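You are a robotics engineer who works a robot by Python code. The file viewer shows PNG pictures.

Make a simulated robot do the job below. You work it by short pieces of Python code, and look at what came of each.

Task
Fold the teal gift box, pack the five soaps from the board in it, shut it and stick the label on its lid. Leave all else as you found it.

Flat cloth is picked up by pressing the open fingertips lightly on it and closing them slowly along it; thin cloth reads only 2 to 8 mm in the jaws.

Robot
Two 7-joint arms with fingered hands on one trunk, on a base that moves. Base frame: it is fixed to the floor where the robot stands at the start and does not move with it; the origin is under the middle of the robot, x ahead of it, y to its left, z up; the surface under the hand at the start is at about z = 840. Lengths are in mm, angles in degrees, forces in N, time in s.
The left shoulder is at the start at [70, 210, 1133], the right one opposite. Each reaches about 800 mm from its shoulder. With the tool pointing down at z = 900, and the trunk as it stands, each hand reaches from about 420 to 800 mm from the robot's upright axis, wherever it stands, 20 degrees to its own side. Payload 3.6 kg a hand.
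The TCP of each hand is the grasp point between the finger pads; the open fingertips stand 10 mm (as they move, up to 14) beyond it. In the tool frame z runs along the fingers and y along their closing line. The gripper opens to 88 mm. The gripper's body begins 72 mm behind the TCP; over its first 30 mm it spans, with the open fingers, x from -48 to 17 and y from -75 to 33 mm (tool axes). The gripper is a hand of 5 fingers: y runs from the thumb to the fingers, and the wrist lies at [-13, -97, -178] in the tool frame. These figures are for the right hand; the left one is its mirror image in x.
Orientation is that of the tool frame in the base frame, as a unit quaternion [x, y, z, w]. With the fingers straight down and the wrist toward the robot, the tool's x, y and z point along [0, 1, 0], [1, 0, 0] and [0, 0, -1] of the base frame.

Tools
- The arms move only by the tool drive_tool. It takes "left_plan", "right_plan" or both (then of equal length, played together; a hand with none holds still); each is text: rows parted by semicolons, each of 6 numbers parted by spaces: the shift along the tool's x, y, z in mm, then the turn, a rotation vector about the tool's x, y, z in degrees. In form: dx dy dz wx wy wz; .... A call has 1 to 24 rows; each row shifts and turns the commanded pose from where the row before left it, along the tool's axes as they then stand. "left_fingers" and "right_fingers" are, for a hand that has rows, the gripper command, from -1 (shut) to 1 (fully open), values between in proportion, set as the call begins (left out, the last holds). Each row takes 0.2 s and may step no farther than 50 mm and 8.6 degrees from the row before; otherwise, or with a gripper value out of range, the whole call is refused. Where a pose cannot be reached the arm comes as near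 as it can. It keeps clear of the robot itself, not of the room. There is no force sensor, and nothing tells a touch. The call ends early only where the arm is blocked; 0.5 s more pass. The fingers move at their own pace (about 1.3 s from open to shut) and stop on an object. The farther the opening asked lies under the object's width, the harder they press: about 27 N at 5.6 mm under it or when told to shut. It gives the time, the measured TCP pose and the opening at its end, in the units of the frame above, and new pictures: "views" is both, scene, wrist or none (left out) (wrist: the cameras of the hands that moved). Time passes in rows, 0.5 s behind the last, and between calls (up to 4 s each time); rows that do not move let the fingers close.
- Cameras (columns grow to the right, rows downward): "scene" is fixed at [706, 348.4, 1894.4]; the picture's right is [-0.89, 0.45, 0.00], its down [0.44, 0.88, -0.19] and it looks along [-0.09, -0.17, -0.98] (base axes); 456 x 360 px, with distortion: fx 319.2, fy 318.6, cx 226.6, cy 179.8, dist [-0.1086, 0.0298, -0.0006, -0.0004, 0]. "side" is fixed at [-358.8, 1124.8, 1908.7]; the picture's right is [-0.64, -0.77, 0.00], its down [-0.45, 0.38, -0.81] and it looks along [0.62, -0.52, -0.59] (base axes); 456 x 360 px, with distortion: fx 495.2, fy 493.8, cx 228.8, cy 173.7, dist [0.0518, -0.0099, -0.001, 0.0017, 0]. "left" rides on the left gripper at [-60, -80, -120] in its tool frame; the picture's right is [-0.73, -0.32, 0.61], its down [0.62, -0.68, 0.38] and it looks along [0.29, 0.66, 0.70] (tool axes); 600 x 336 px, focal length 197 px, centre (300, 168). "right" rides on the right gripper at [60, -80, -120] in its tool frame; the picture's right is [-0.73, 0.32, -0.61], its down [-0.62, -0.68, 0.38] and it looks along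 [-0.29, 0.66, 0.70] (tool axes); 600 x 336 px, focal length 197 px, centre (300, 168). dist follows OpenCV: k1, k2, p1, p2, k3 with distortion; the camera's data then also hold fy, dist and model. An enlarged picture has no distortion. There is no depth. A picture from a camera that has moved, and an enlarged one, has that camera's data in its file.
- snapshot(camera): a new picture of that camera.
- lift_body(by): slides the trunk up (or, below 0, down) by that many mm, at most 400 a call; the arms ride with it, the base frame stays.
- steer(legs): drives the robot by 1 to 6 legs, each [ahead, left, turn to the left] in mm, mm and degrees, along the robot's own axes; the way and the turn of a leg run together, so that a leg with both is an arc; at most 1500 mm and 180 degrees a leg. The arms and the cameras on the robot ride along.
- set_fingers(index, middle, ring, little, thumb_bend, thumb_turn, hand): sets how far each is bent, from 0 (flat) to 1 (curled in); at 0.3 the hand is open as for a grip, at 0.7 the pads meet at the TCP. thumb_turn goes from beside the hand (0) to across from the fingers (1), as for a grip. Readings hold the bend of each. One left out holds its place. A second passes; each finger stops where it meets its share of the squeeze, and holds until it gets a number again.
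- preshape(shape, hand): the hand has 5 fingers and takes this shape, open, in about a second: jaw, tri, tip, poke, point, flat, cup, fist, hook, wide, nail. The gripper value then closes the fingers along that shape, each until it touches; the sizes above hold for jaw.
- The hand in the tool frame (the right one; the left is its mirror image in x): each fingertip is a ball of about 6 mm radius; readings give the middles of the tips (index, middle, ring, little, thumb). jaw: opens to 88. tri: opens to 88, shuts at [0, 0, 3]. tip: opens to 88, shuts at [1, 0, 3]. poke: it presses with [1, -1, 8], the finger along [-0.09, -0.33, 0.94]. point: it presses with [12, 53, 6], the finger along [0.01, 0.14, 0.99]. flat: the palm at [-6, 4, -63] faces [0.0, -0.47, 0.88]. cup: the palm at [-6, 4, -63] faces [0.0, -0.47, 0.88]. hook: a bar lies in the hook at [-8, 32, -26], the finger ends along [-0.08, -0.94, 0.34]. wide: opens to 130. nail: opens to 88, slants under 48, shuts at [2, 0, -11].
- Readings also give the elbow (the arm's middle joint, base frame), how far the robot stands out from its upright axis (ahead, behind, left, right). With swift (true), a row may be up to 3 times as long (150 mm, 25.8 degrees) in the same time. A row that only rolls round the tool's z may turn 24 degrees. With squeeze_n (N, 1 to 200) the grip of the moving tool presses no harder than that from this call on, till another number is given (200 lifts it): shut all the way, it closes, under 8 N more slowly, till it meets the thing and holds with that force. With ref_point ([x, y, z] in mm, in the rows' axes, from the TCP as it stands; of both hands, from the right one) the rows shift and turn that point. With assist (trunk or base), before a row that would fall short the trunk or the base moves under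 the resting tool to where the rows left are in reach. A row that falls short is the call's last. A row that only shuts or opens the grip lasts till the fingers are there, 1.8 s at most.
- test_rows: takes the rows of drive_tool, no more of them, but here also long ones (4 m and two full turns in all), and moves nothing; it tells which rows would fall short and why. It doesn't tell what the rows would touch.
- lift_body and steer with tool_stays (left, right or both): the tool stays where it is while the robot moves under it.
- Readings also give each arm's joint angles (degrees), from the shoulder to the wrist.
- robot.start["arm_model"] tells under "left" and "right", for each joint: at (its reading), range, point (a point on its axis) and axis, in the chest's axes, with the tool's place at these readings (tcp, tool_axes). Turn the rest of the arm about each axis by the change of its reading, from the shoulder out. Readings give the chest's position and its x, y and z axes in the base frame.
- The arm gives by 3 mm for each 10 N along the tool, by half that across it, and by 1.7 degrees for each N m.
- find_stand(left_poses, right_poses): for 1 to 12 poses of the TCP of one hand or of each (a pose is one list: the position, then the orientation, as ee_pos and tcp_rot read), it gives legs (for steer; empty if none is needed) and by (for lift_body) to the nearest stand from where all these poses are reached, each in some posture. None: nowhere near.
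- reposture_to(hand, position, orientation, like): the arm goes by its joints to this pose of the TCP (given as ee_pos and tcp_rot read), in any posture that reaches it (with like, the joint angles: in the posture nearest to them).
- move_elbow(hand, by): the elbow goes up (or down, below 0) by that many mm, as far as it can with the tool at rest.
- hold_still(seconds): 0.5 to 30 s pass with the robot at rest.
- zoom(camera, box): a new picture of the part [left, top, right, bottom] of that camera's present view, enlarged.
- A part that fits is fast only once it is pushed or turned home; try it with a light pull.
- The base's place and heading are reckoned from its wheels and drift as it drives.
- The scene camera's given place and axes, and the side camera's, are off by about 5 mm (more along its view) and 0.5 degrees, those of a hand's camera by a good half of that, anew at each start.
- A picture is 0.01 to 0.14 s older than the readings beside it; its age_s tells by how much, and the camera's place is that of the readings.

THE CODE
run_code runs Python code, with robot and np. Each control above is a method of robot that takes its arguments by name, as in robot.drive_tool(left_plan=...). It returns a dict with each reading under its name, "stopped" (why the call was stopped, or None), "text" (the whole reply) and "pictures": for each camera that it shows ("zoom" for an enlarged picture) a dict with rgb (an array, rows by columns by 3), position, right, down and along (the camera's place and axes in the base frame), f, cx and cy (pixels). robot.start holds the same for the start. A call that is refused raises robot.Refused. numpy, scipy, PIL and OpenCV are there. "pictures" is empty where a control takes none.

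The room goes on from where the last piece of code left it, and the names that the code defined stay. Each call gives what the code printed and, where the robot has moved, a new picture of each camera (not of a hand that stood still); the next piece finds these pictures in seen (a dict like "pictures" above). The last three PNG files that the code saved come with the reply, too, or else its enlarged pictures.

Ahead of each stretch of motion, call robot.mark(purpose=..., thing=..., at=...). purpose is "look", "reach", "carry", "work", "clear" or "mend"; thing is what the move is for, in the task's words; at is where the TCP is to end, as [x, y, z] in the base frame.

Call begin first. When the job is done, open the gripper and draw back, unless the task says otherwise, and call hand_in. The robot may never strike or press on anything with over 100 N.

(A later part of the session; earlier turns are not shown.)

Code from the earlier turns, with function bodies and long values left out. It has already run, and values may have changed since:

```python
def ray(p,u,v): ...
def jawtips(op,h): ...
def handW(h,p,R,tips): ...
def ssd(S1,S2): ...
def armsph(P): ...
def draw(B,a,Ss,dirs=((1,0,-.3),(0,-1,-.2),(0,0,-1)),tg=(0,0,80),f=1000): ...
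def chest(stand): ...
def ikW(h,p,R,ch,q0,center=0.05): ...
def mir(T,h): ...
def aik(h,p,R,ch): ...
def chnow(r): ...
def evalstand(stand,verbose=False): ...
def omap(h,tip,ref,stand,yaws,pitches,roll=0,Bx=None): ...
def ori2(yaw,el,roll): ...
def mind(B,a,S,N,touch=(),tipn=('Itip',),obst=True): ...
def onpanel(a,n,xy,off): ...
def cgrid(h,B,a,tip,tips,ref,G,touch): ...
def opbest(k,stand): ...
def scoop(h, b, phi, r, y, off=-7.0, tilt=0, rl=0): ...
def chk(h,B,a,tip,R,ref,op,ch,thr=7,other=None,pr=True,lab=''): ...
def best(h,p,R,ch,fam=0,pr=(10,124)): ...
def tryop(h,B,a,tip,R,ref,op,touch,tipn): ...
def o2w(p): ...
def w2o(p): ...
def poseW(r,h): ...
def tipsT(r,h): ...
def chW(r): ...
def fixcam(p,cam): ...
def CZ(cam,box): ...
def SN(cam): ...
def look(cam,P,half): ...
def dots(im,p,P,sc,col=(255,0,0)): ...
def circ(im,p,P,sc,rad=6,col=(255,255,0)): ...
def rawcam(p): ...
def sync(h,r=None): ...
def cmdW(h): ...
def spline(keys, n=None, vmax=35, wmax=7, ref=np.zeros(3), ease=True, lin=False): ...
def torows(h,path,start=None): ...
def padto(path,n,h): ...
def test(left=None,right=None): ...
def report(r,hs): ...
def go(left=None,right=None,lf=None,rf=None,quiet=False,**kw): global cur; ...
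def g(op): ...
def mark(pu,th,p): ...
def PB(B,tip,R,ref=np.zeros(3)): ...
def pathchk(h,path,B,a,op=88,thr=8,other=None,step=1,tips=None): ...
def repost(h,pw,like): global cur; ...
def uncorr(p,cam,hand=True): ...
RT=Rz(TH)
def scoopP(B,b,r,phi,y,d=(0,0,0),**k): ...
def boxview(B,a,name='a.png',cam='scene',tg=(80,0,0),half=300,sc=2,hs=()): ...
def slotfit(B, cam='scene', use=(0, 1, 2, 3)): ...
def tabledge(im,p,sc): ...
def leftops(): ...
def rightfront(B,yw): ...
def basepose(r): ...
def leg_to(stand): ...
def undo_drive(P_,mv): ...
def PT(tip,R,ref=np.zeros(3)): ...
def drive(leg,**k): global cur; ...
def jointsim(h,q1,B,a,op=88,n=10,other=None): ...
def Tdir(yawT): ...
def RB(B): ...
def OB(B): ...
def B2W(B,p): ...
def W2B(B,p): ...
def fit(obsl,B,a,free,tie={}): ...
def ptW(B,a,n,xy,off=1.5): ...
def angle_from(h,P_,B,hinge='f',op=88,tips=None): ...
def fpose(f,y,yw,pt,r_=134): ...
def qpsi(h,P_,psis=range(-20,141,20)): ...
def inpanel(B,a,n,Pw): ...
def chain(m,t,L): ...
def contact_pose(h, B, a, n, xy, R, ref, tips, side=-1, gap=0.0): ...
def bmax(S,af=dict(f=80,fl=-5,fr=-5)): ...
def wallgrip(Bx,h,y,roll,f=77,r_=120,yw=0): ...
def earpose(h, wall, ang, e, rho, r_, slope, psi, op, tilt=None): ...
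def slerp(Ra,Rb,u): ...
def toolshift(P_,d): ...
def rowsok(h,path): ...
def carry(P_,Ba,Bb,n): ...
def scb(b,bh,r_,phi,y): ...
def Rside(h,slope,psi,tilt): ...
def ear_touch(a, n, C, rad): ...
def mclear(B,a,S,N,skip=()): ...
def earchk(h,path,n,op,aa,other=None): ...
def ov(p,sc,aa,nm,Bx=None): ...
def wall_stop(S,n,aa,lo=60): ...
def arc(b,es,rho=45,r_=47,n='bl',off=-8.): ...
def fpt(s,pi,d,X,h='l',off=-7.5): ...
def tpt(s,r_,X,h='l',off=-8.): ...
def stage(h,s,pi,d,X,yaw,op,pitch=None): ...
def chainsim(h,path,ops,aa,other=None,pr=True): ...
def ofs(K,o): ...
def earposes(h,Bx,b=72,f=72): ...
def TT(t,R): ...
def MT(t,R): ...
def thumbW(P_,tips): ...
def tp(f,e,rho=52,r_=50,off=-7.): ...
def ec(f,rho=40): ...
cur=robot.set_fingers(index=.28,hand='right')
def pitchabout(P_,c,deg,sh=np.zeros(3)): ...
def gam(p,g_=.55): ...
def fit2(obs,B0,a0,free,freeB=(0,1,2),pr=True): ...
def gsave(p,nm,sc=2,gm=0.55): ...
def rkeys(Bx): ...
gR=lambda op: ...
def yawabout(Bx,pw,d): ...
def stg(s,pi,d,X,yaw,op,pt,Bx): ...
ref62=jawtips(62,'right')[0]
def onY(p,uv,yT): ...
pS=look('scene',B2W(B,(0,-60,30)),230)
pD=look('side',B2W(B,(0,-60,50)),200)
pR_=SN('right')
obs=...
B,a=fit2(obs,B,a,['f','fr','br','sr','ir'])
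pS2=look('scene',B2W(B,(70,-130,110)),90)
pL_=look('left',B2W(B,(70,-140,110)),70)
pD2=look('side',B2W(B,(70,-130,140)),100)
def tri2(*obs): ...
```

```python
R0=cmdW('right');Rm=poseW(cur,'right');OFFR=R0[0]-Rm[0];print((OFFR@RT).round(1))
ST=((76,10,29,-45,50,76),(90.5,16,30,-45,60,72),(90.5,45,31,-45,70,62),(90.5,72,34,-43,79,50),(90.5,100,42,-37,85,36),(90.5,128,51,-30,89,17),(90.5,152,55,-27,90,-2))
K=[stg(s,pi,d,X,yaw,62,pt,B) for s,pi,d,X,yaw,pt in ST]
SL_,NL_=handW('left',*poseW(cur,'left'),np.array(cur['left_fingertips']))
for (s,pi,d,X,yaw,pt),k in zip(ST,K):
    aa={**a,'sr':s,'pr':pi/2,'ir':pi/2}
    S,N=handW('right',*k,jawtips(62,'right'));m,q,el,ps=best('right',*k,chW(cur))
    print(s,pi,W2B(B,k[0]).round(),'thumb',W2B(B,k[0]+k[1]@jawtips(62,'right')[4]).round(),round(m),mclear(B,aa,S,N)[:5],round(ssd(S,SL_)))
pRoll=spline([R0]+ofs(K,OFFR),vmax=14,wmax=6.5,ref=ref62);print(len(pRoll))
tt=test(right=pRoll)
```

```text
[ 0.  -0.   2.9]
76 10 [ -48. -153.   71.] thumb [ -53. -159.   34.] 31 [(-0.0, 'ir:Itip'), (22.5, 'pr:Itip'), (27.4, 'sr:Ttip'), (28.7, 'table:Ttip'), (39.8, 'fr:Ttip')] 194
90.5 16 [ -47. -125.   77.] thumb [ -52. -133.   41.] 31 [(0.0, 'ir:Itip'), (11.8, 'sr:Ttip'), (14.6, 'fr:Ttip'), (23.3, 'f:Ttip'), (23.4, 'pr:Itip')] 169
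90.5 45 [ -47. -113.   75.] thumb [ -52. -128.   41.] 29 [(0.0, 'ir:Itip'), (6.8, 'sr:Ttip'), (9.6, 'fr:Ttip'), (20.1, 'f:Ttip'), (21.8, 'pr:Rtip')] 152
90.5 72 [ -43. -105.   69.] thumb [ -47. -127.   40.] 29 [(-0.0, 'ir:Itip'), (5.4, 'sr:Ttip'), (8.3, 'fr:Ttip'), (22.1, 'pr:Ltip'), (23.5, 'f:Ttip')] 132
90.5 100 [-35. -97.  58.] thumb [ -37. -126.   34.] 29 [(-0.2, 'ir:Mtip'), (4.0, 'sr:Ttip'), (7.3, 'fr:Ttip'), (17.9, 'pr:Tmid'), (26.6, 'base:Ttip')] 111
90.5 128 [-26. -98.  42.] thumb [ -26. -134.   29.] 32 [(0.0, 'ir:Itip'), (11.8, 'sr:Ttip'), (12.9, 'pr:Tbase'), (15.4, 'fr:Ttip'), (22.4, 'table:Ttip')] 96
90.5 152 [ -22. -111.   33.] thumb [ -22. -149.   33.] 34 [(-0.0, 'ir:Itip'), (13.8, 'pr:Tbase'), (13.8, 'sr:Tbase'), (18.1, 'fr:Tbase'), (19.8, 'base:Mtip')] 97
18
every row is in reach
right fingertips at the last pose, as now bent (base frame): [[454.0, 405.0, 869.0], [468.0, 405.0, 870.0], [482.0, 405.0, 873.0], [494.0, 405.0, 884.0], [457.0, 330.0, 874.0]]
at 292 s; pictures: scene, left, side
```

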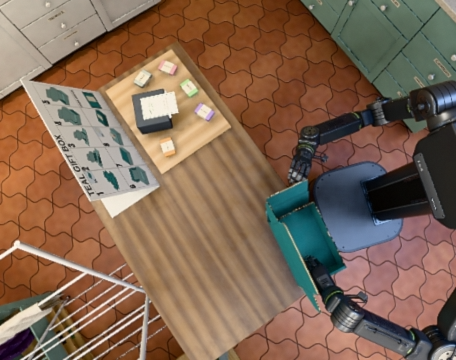

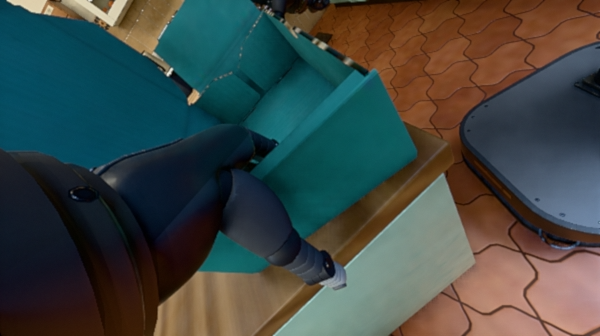

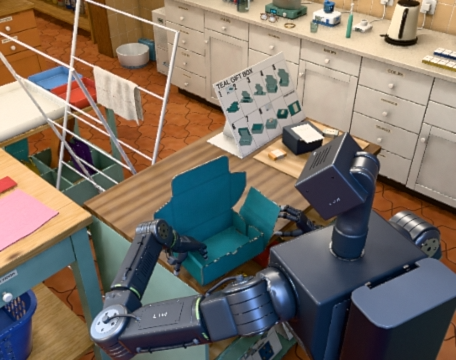

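```python
OFFR=RT@np.array([1.2,0.7,2.5])
pRoll1=spline([R0]+ofs(K[:4],OFFR),vmax=14,wmax=6.5,ref=ref62);print(len(pRoll1))
mark('work','right side wall of the gift box',pRoll1[-1][0])
r=go(right=pRoll1)
print('left',W2B(B,tipsT(cur,'left')).round(1),cur['left_bend'])
a.update(sr=90.5,pr=36,ir=36)
pS=look('scene',B2W(B,(0,-30,30)),200); ov(pS,2,a,'a.png')
pD=look('side',B2W(B,(0,-40,50)),180); ov(pD,2,a,'b.png')
pR_=SN('right');ov(pR_,2,a,'c.png')
```

```text
10
right T [   8.9 -224.9   71. ] err(T) [-2.4 -0.4 -0.9] rot [ 0.4  0.  -0.1] open 58.9 bend [0.42, 0.42, 0.42, 0.43, 0.43, 0.99] q [ 29.  37. -36.  98. 126. -57. -76.]
left [[ -0.2  48.    9.9]
 [ 13.8  46.9   8.5]
 [ 28.   46.6  12.3]
 [ 41.3  49.9  27.5]
 [  5.4 142.5   6.8]] [0.31, 0.3, 0.3, 0.32, 0.38, 0.97]
at 296 s; pictures: scene, right, side, a.png, b.png, c.png
```

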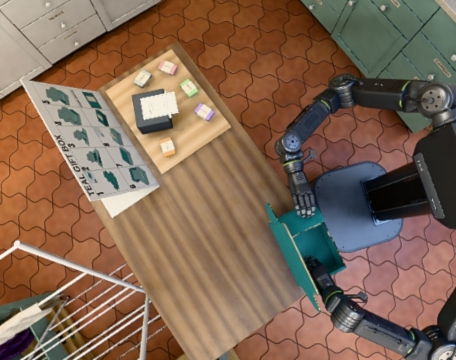

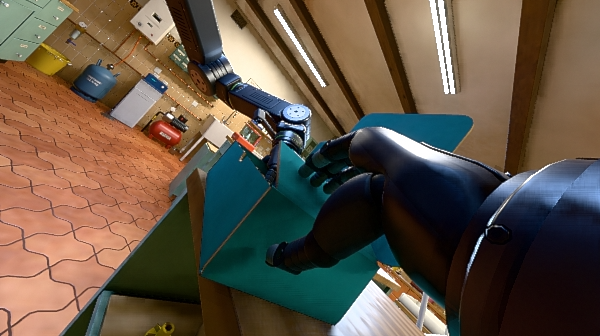

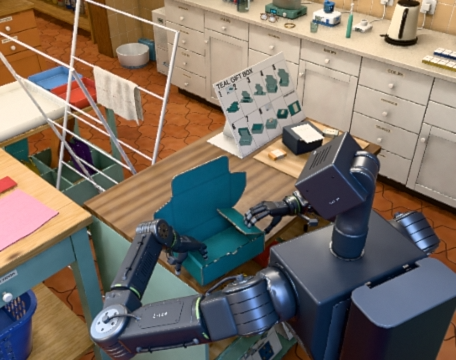

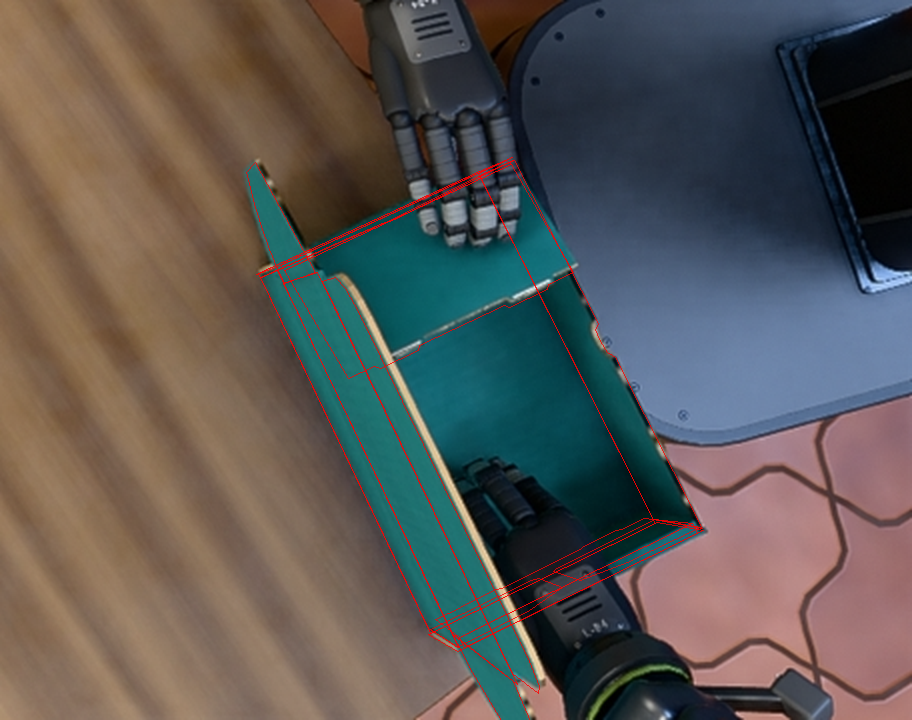

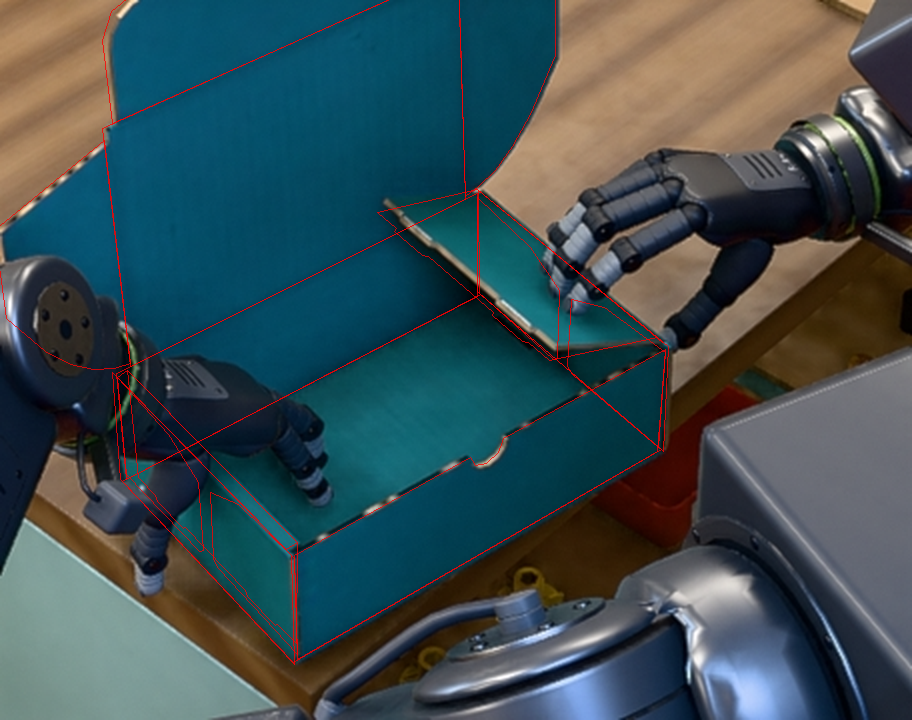

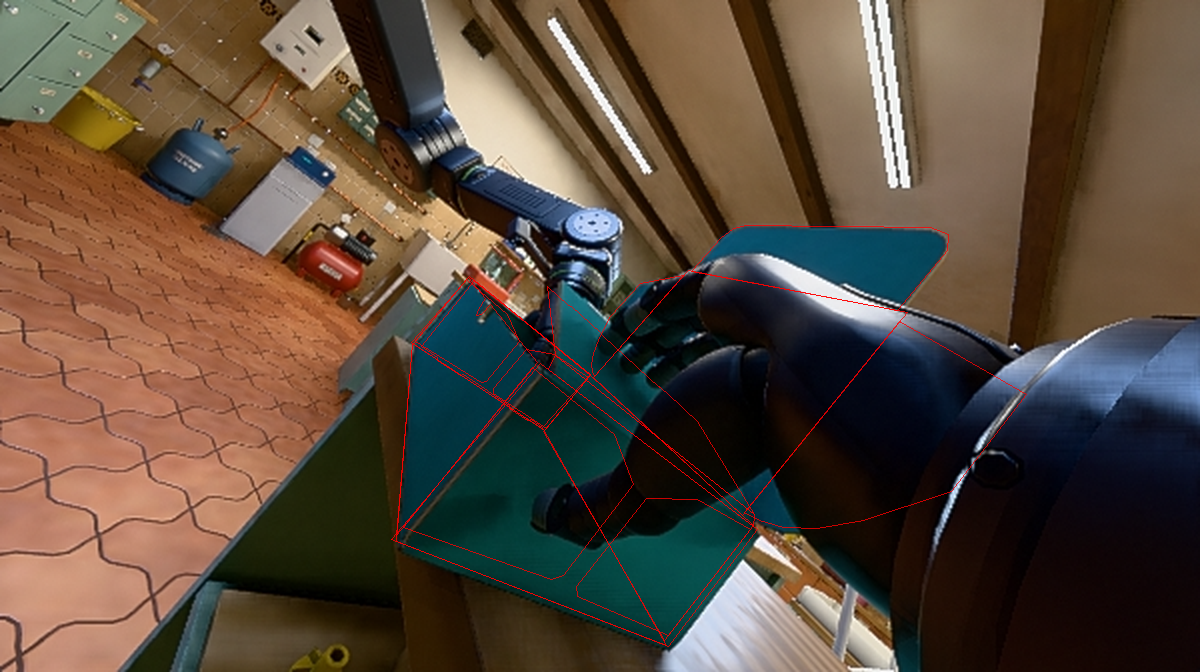

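```python
R0=cmdW('right')
pRoll2=spline([R0]+ofs(K[4:],OFFR),vmax=12,wmax=6.5,ref=ref62);print(len(pRoll2))
tt=test(right=pRoll2);assert 'every row' in tt['text']
mark('work','right inner wall of the gift box',pRoll2[-1][0])
r=go(right=pRoll2)
print('right',W2B(B,tipsT(cur,'right')).round(1))
a.update(sr=90.5,pr=75,ir=75)
pS=look('scene',B2W(B,(0,-30,30)),170); ov(pS,2,a,'a.png')
pD=look('side',B2W(B,(0,-80,40)),110); ov(pD,2,a,'b.png')
pL_=look('left',B2W(B,(0,-100,35)),80);gsave(pL_,'c.png')
```

```text
9
every row is in reach
right fingertips at the last pose, as now bent (base frame): [[456.0, 406.0, 870.0], [469.0, 406.0, 869.0], [483.0, 406.0, 873.0], [495.0, 406.0, 884.0], [458.0, 331.0, 873.0]]
right T [  30.5 -233.8   34.3] err(T) [-0.2  0.6 -1.4] rot [-0.1  0.1 -0.1] open 61.5 bend [0.41, 0.41, 0.42, 0.43, 0.43, 0.99] q [ 68.  34. -73.  94.  97. -70. -46.]
right [[ -26.5  -72.4   29.7]
 [ -11.2  -71.9   29.4]
 [   1.3  -71.7   32.5]
 [  13.9  -72.4   43.1]
 [ -21.7 -147.8   33.8]]
at 301 s; pictures: scene, right, left, side, a.png, b.png, c.png
```

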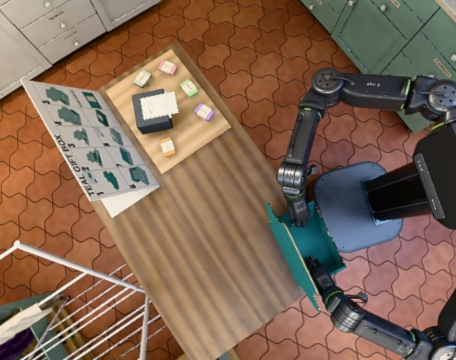

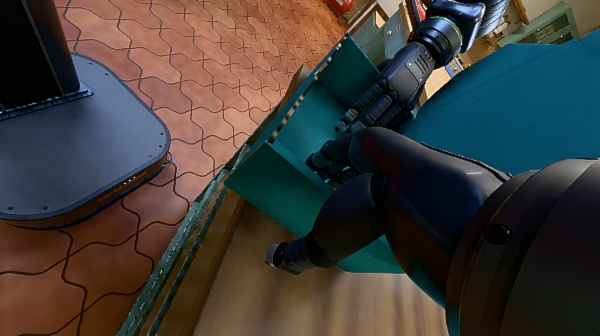

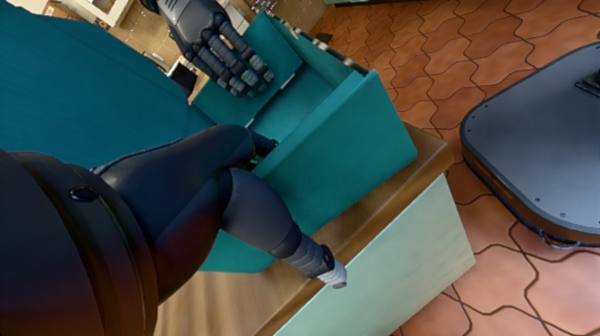

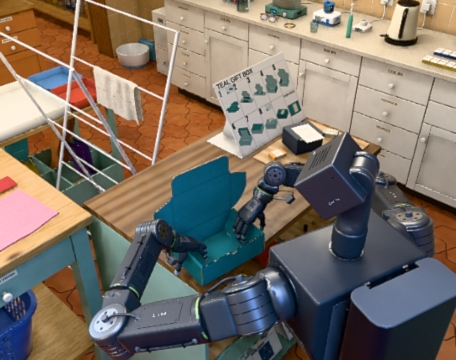

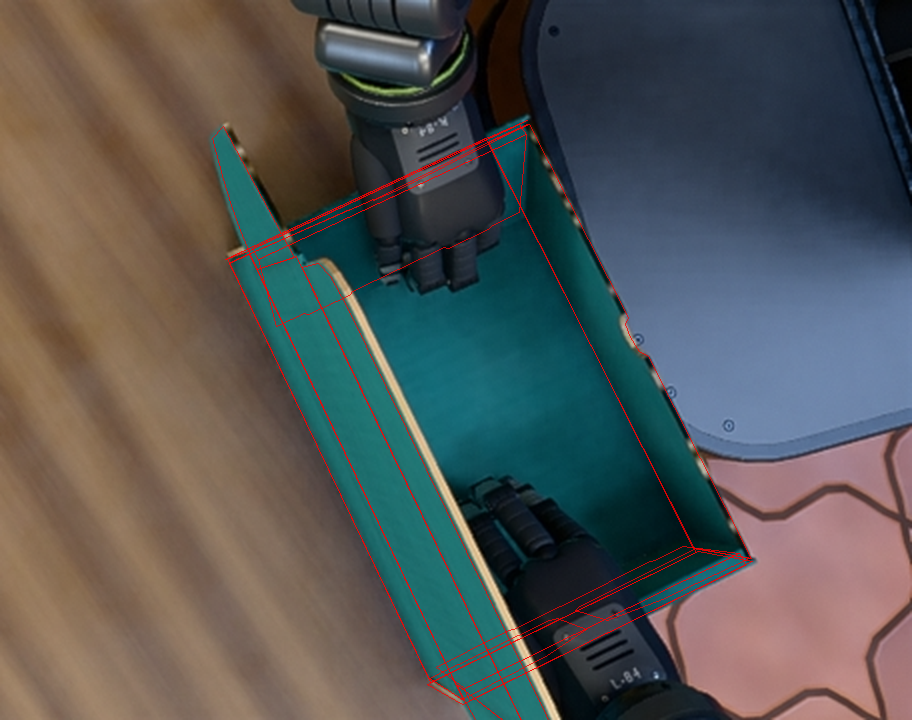

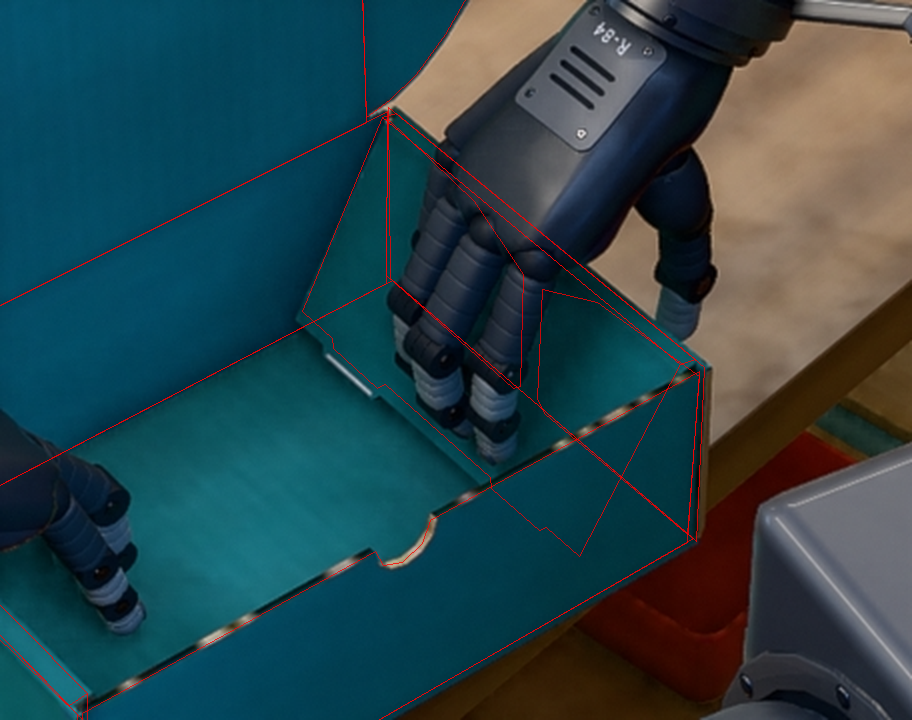

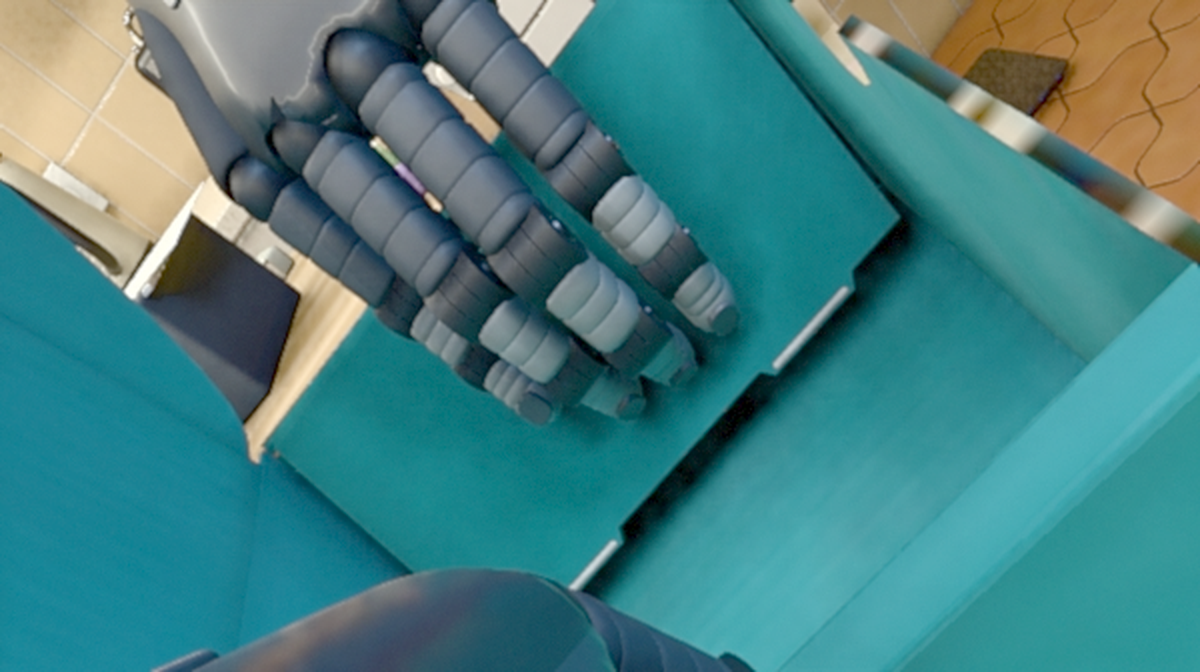

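```python
R0=cmdW('right');R1=(R0[0]+RB(B)@np.array([0,-1.5,-4.]),R0[1])
pa=spline([R0,R1],n=3)+[R1]*2
mark('work','right inner wall of the gift box',R1[0])
r=go(right=pa,rf=-1,squeeze_n=200)
print('right',W2B(B,tipsT(cur,'right')).round(1))
a.update(sr=90.5,pr=78,ir=102)
pz=look('side',B2W(B,(35,-107,10)),35);gsave(pz,'a.png')
pz2=look('right',B2W(B,(-70,-110,65)),25);gsave(pz2,'b.png')
pL_=look('left',B2W(B,(0,-100,30)),70);gsave(pL_,'c.png')
```

```text
right T [  28.3 -236.2   28.8] err(T) [-2.2 -0.3 -2.9] rot [ 0.3 -0.  -0.1] open 52.3 bend [0.4, 0.4, 0.43, 0.46, 0.48, 1.0] q [ 68.  34. -73.  93.  97. -70. -47.]
right [[ -27.5  -73.5   23.7]
 [ -13.1  -73.7   23.2]
 [   0.3  -76.4   27.6]
 [  11.8  -78.    38.1]
 [ -22.9 -137.    26.5]]
at 304 s; pictures: scene, right, side, a.png, b.png, c.png
```

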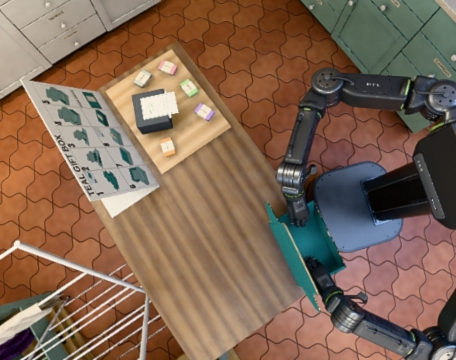

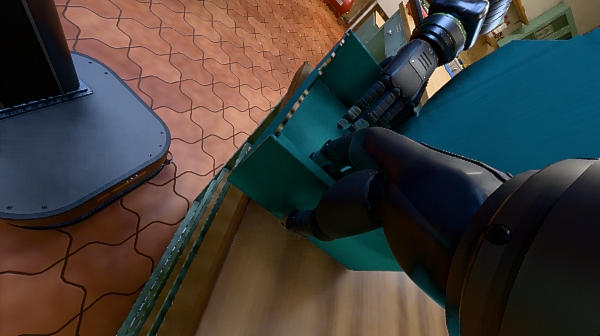

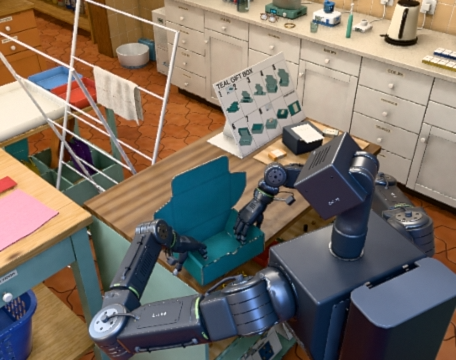

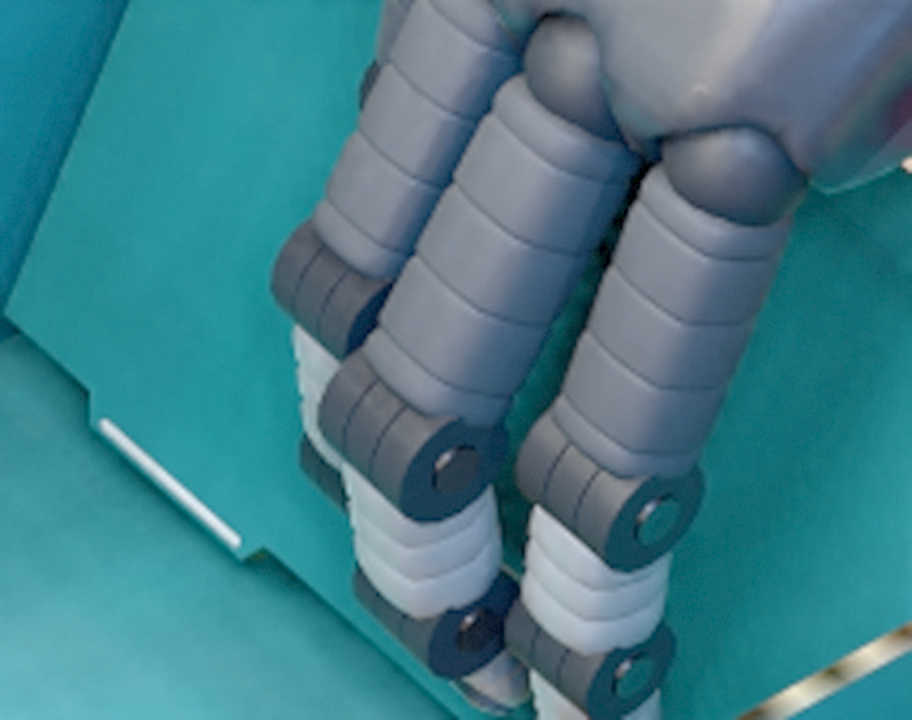

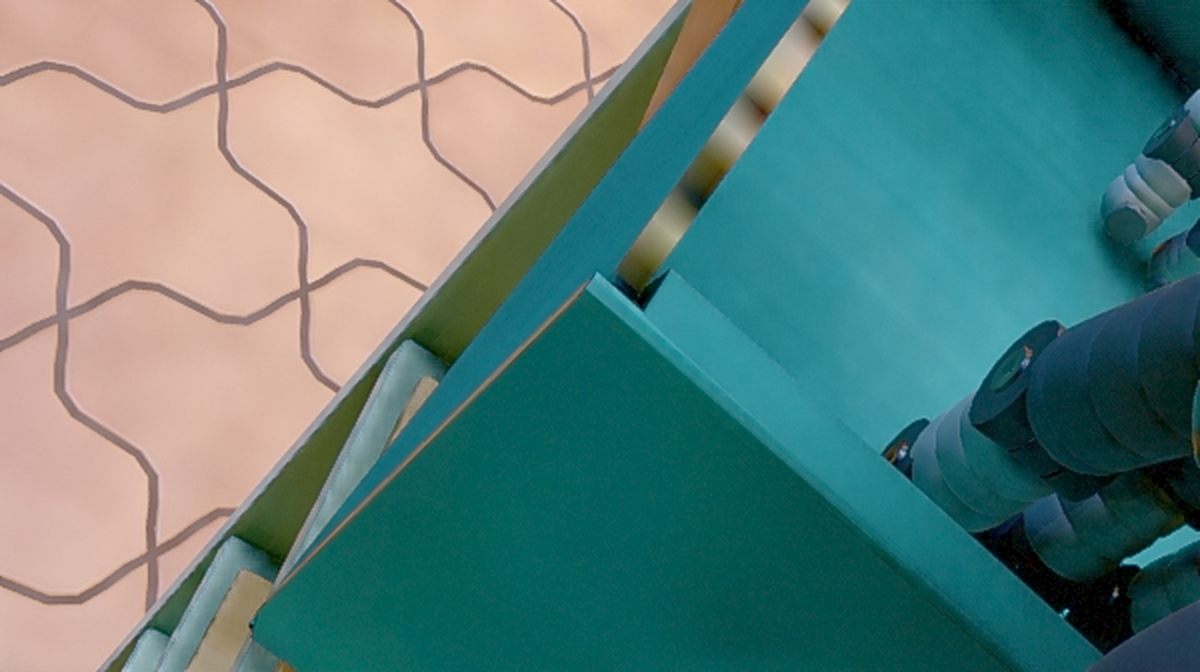

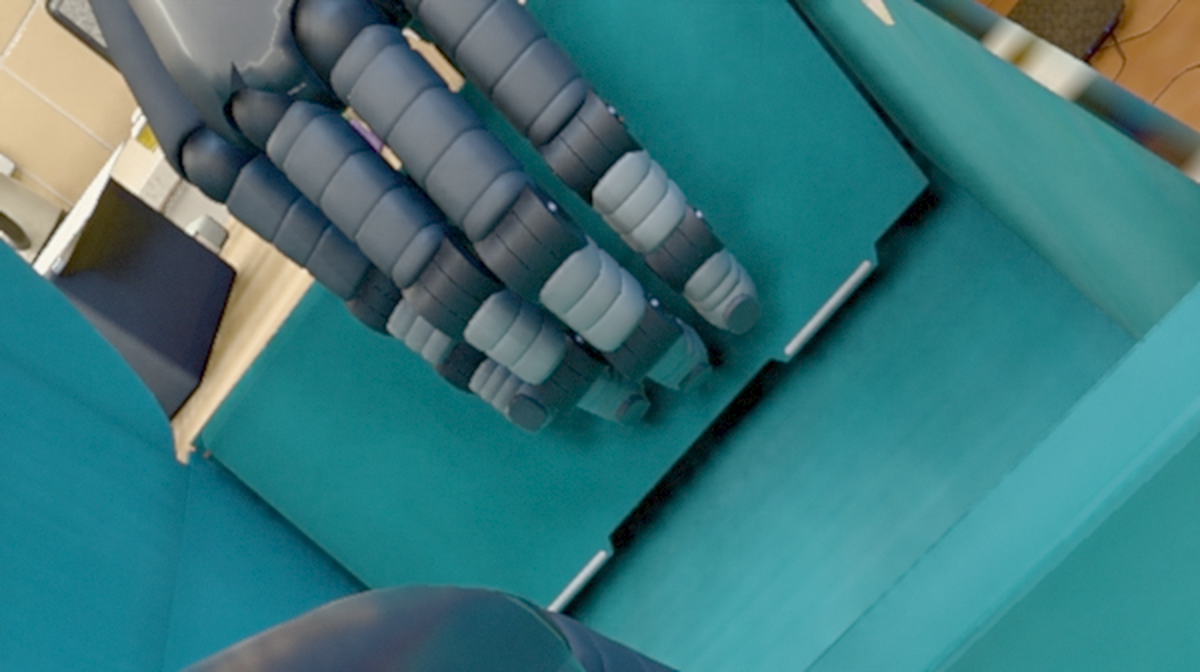

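```python
cur=robot.hold_still(seconds=0.5);report(cur,['left','right'])
print('right',W2B(B,tipsT(cur,'right')).round(1))
pL_=look('left',B2W(B,(0,-100,30)),70);gsave(pL_,'c.png')
pD=look('side',B2W(B,(0,-80,40)),110); ov(pD,2,a,'b.png')
```

```text
left T [ 92.7 -35.4   9.5] err(T) [ 1.5 -4.5  6.5] rot [-2.1 -0.5 -0.1] open 83.4 bend [0.31, 0.31, 0.3, 0.32, 0.15, 0.97] q [ 47.  53. -52. 104.  92. -66. -44.]
right T [  27.6 -239.4   27.2] err(T) [-2.9 -3.5 -4.5] rot [-0.1  0.2 -0.2] open 31.0 bend [0.46, 0.46, 0.46, 0.46, 0.74, 1.0] q [ 68.  34. -73.  93.  97. -70. -47.]
right [[ -28.1  -84.5   22.4]
 [ -14.5  -82.9   23.5]
 [   0.7  -81.9   26.1]
 [  13.3  -81.4   35.9]
 [ -24.6 -117.7   26.4]]
at 304 s; pictures: scene, right, side, c.png, b.png
```

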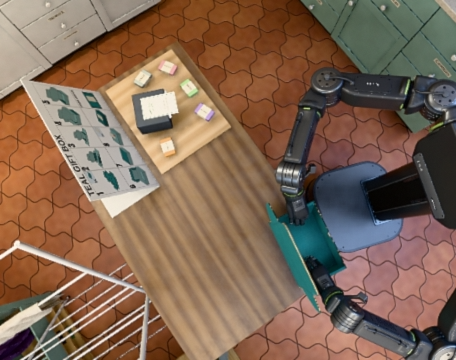

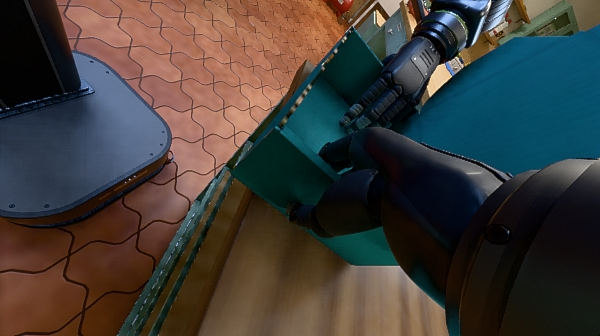

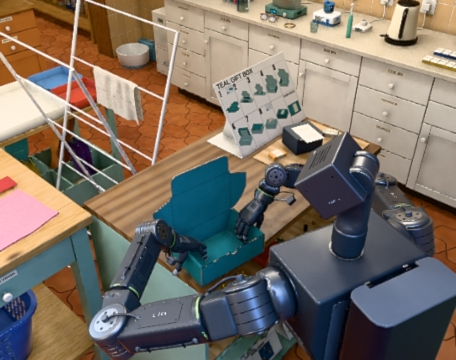

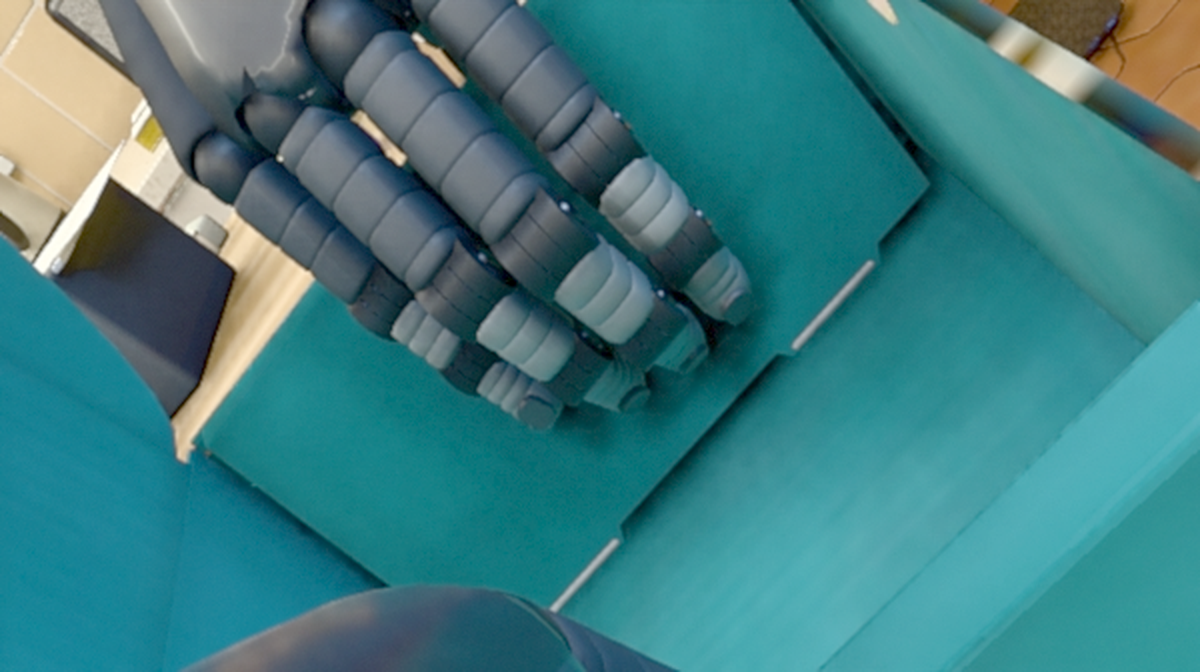

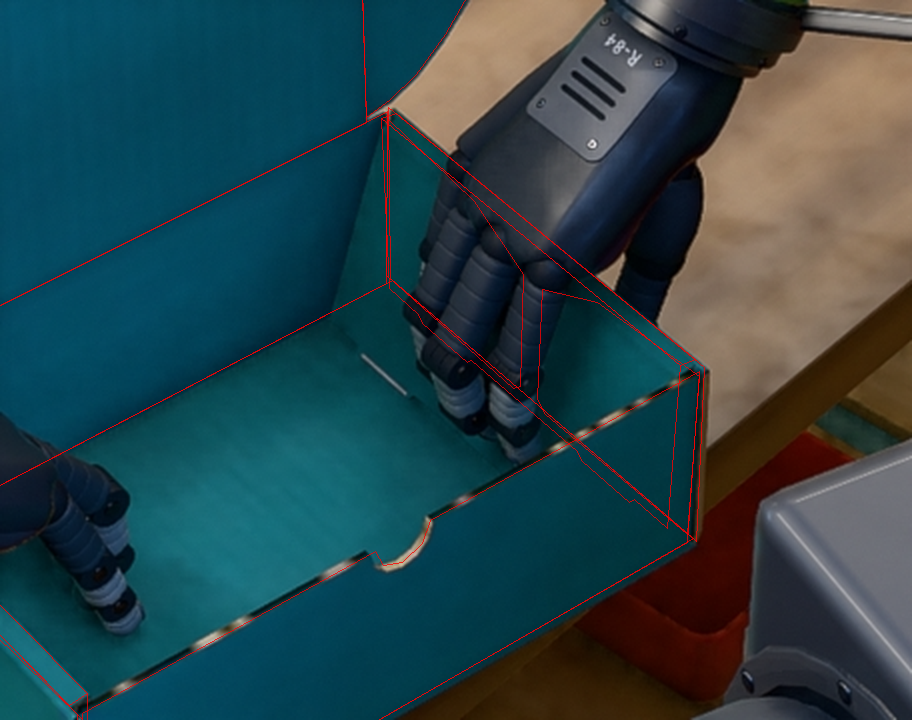

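```python
R0=cmdW('right');Rm=poseW(cur,'right');c=tipsT(cur,'right')[4]+(R0[0]-Rm[0])
R1=pitchabout(R0,c,6,RB(B)@np.array([0,0,1.]))
print(W2B(B,R1[0]+R1[1]@np.array(cur['right_fingertips'][0]))-W2B(B,R0[0]+R0[1]@np.array(cur['right_fingertips'][0])))
pa=spline([R0,R1],n=2)+[R1]*2
mark('work','right inner wall of the gift box',R1[0])
r=go(right=pa)
print('right',W2B(B,tipsT(cur,'right')).round(1))
pz=look('side',B2W(B,(35,-107,10)),35);gsave(pz,'a.png')
pz2=look('right',B2W(B,(-70,-110,65)),25);gsave(pz2,'b.png')
pL_=look('left',B2W(B,(0,-100,30)),70);gsave(pL_,'c.png')
```

```text
[0.  0.2 4.5]
right T [  28.7 -240.8   27. ] err(T) [-1.8 -4.8 -5.9] rot [-0.4 -0.  -0.2] open 16.0 bend [0.55, 0.54, 0.54, 0.51, 0.75, 1.0] q [ 64.  36. -70.  93. 100. -68. -52.]
right [[ -27.   -94.1   25.6]
 [ -12.4  -93.    26.7]
 [   1.   -92.3   29.3]
 [  13.2  -88.8   38.6]
 [ -23.7 -114.    25.9]]
at 306 s; pictures: scene, right, side, a.png, b.png, c.png
```

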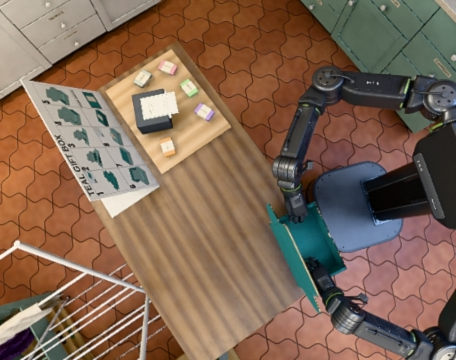

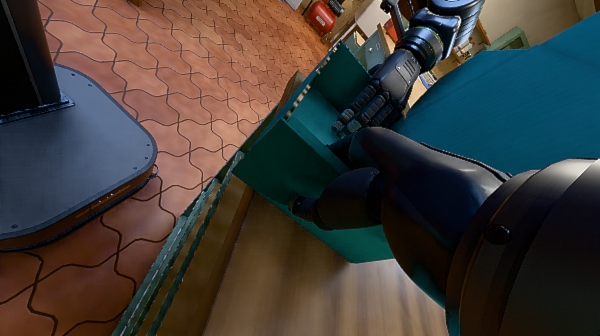

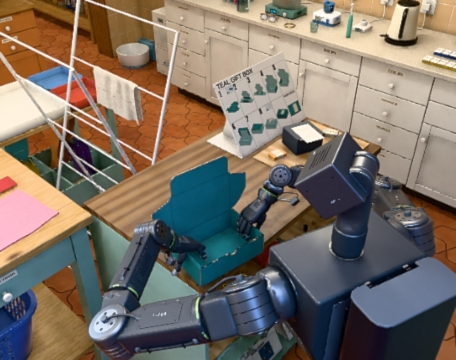

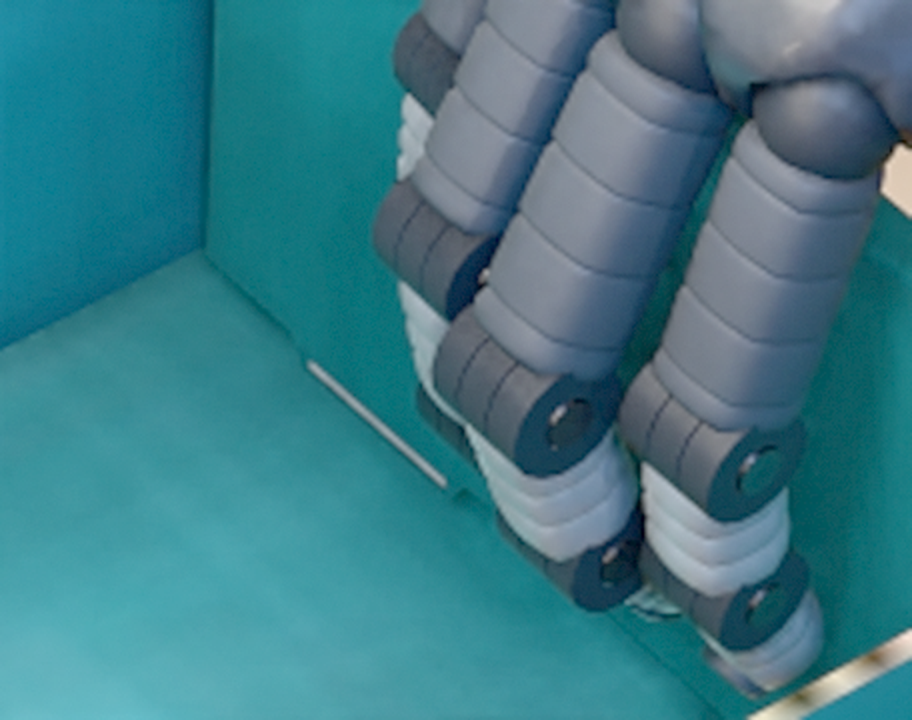

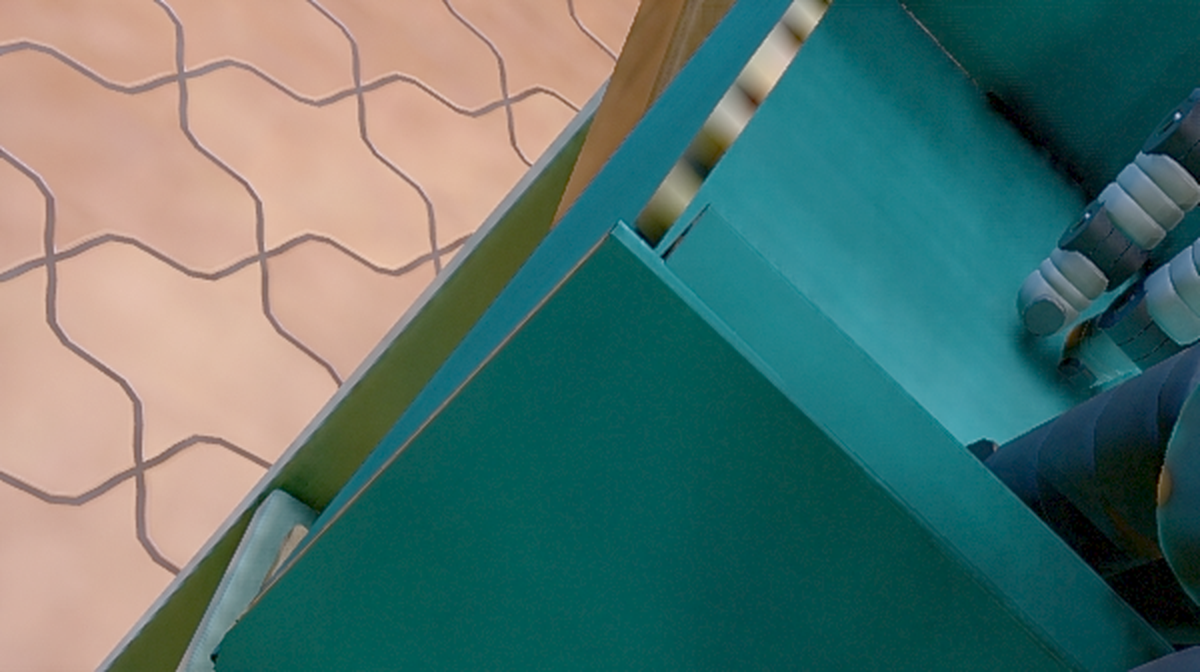

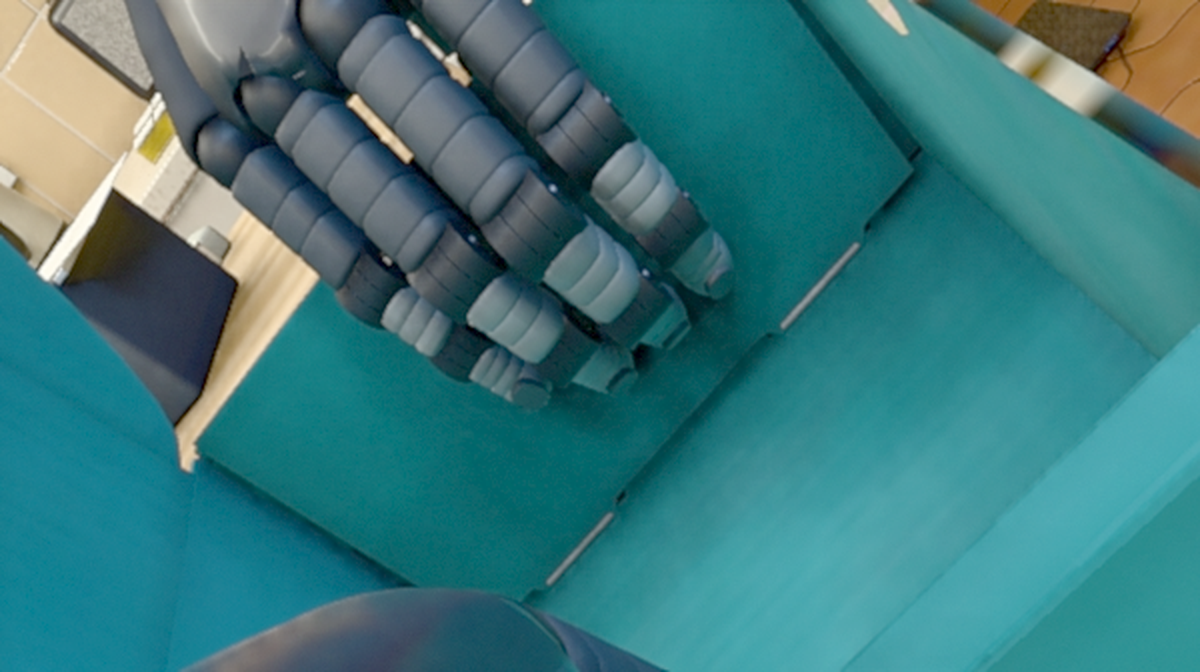

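```python
R0=cmdW('right');R1=(R0[0]+RB(B)@np.array([0,-7.,0]),R0[1])
pa=spline([R0,R1],n=2)+[R1]*2
mark('work','right inner wall of the gift box',R1[0])
r=go(right=pa)
print('right',W2B(B,tipsT(cur,'right')).round(1))
pz=look('side',B2W(B,(35,-107,10)),35);gsave(pz,'a.png')
pz2=look('right',B2W(B,(-70,-110,65)),25);gsave(pz2,'b.png')
pL_=look('left',B2W(B,(0,-104,10)),50);gsave(pL_,'c.png')
```

```text
right T [  27.8 -244.3   27.7] err(T) [-1.5 -1.5 -5.2] rot [-0.4  0.1 -0.1] open 10.3 bend [0.56, 0.56, 0.55, 0.54, 0.7, 1.0] q [ 64.  36. -70.  93. 101. -68. -53.]
right [[ -27.   -99.6   25.6]
 [ -12.9  -98.3   26.9]
 [   1.2  -97.8   29. ]
 [  12.7  -95.7   39.9]
 [ -22.3 -114.8   26.4]]
at 307 s; pictures: scene, right, side, a.png, b.png, c.png
```

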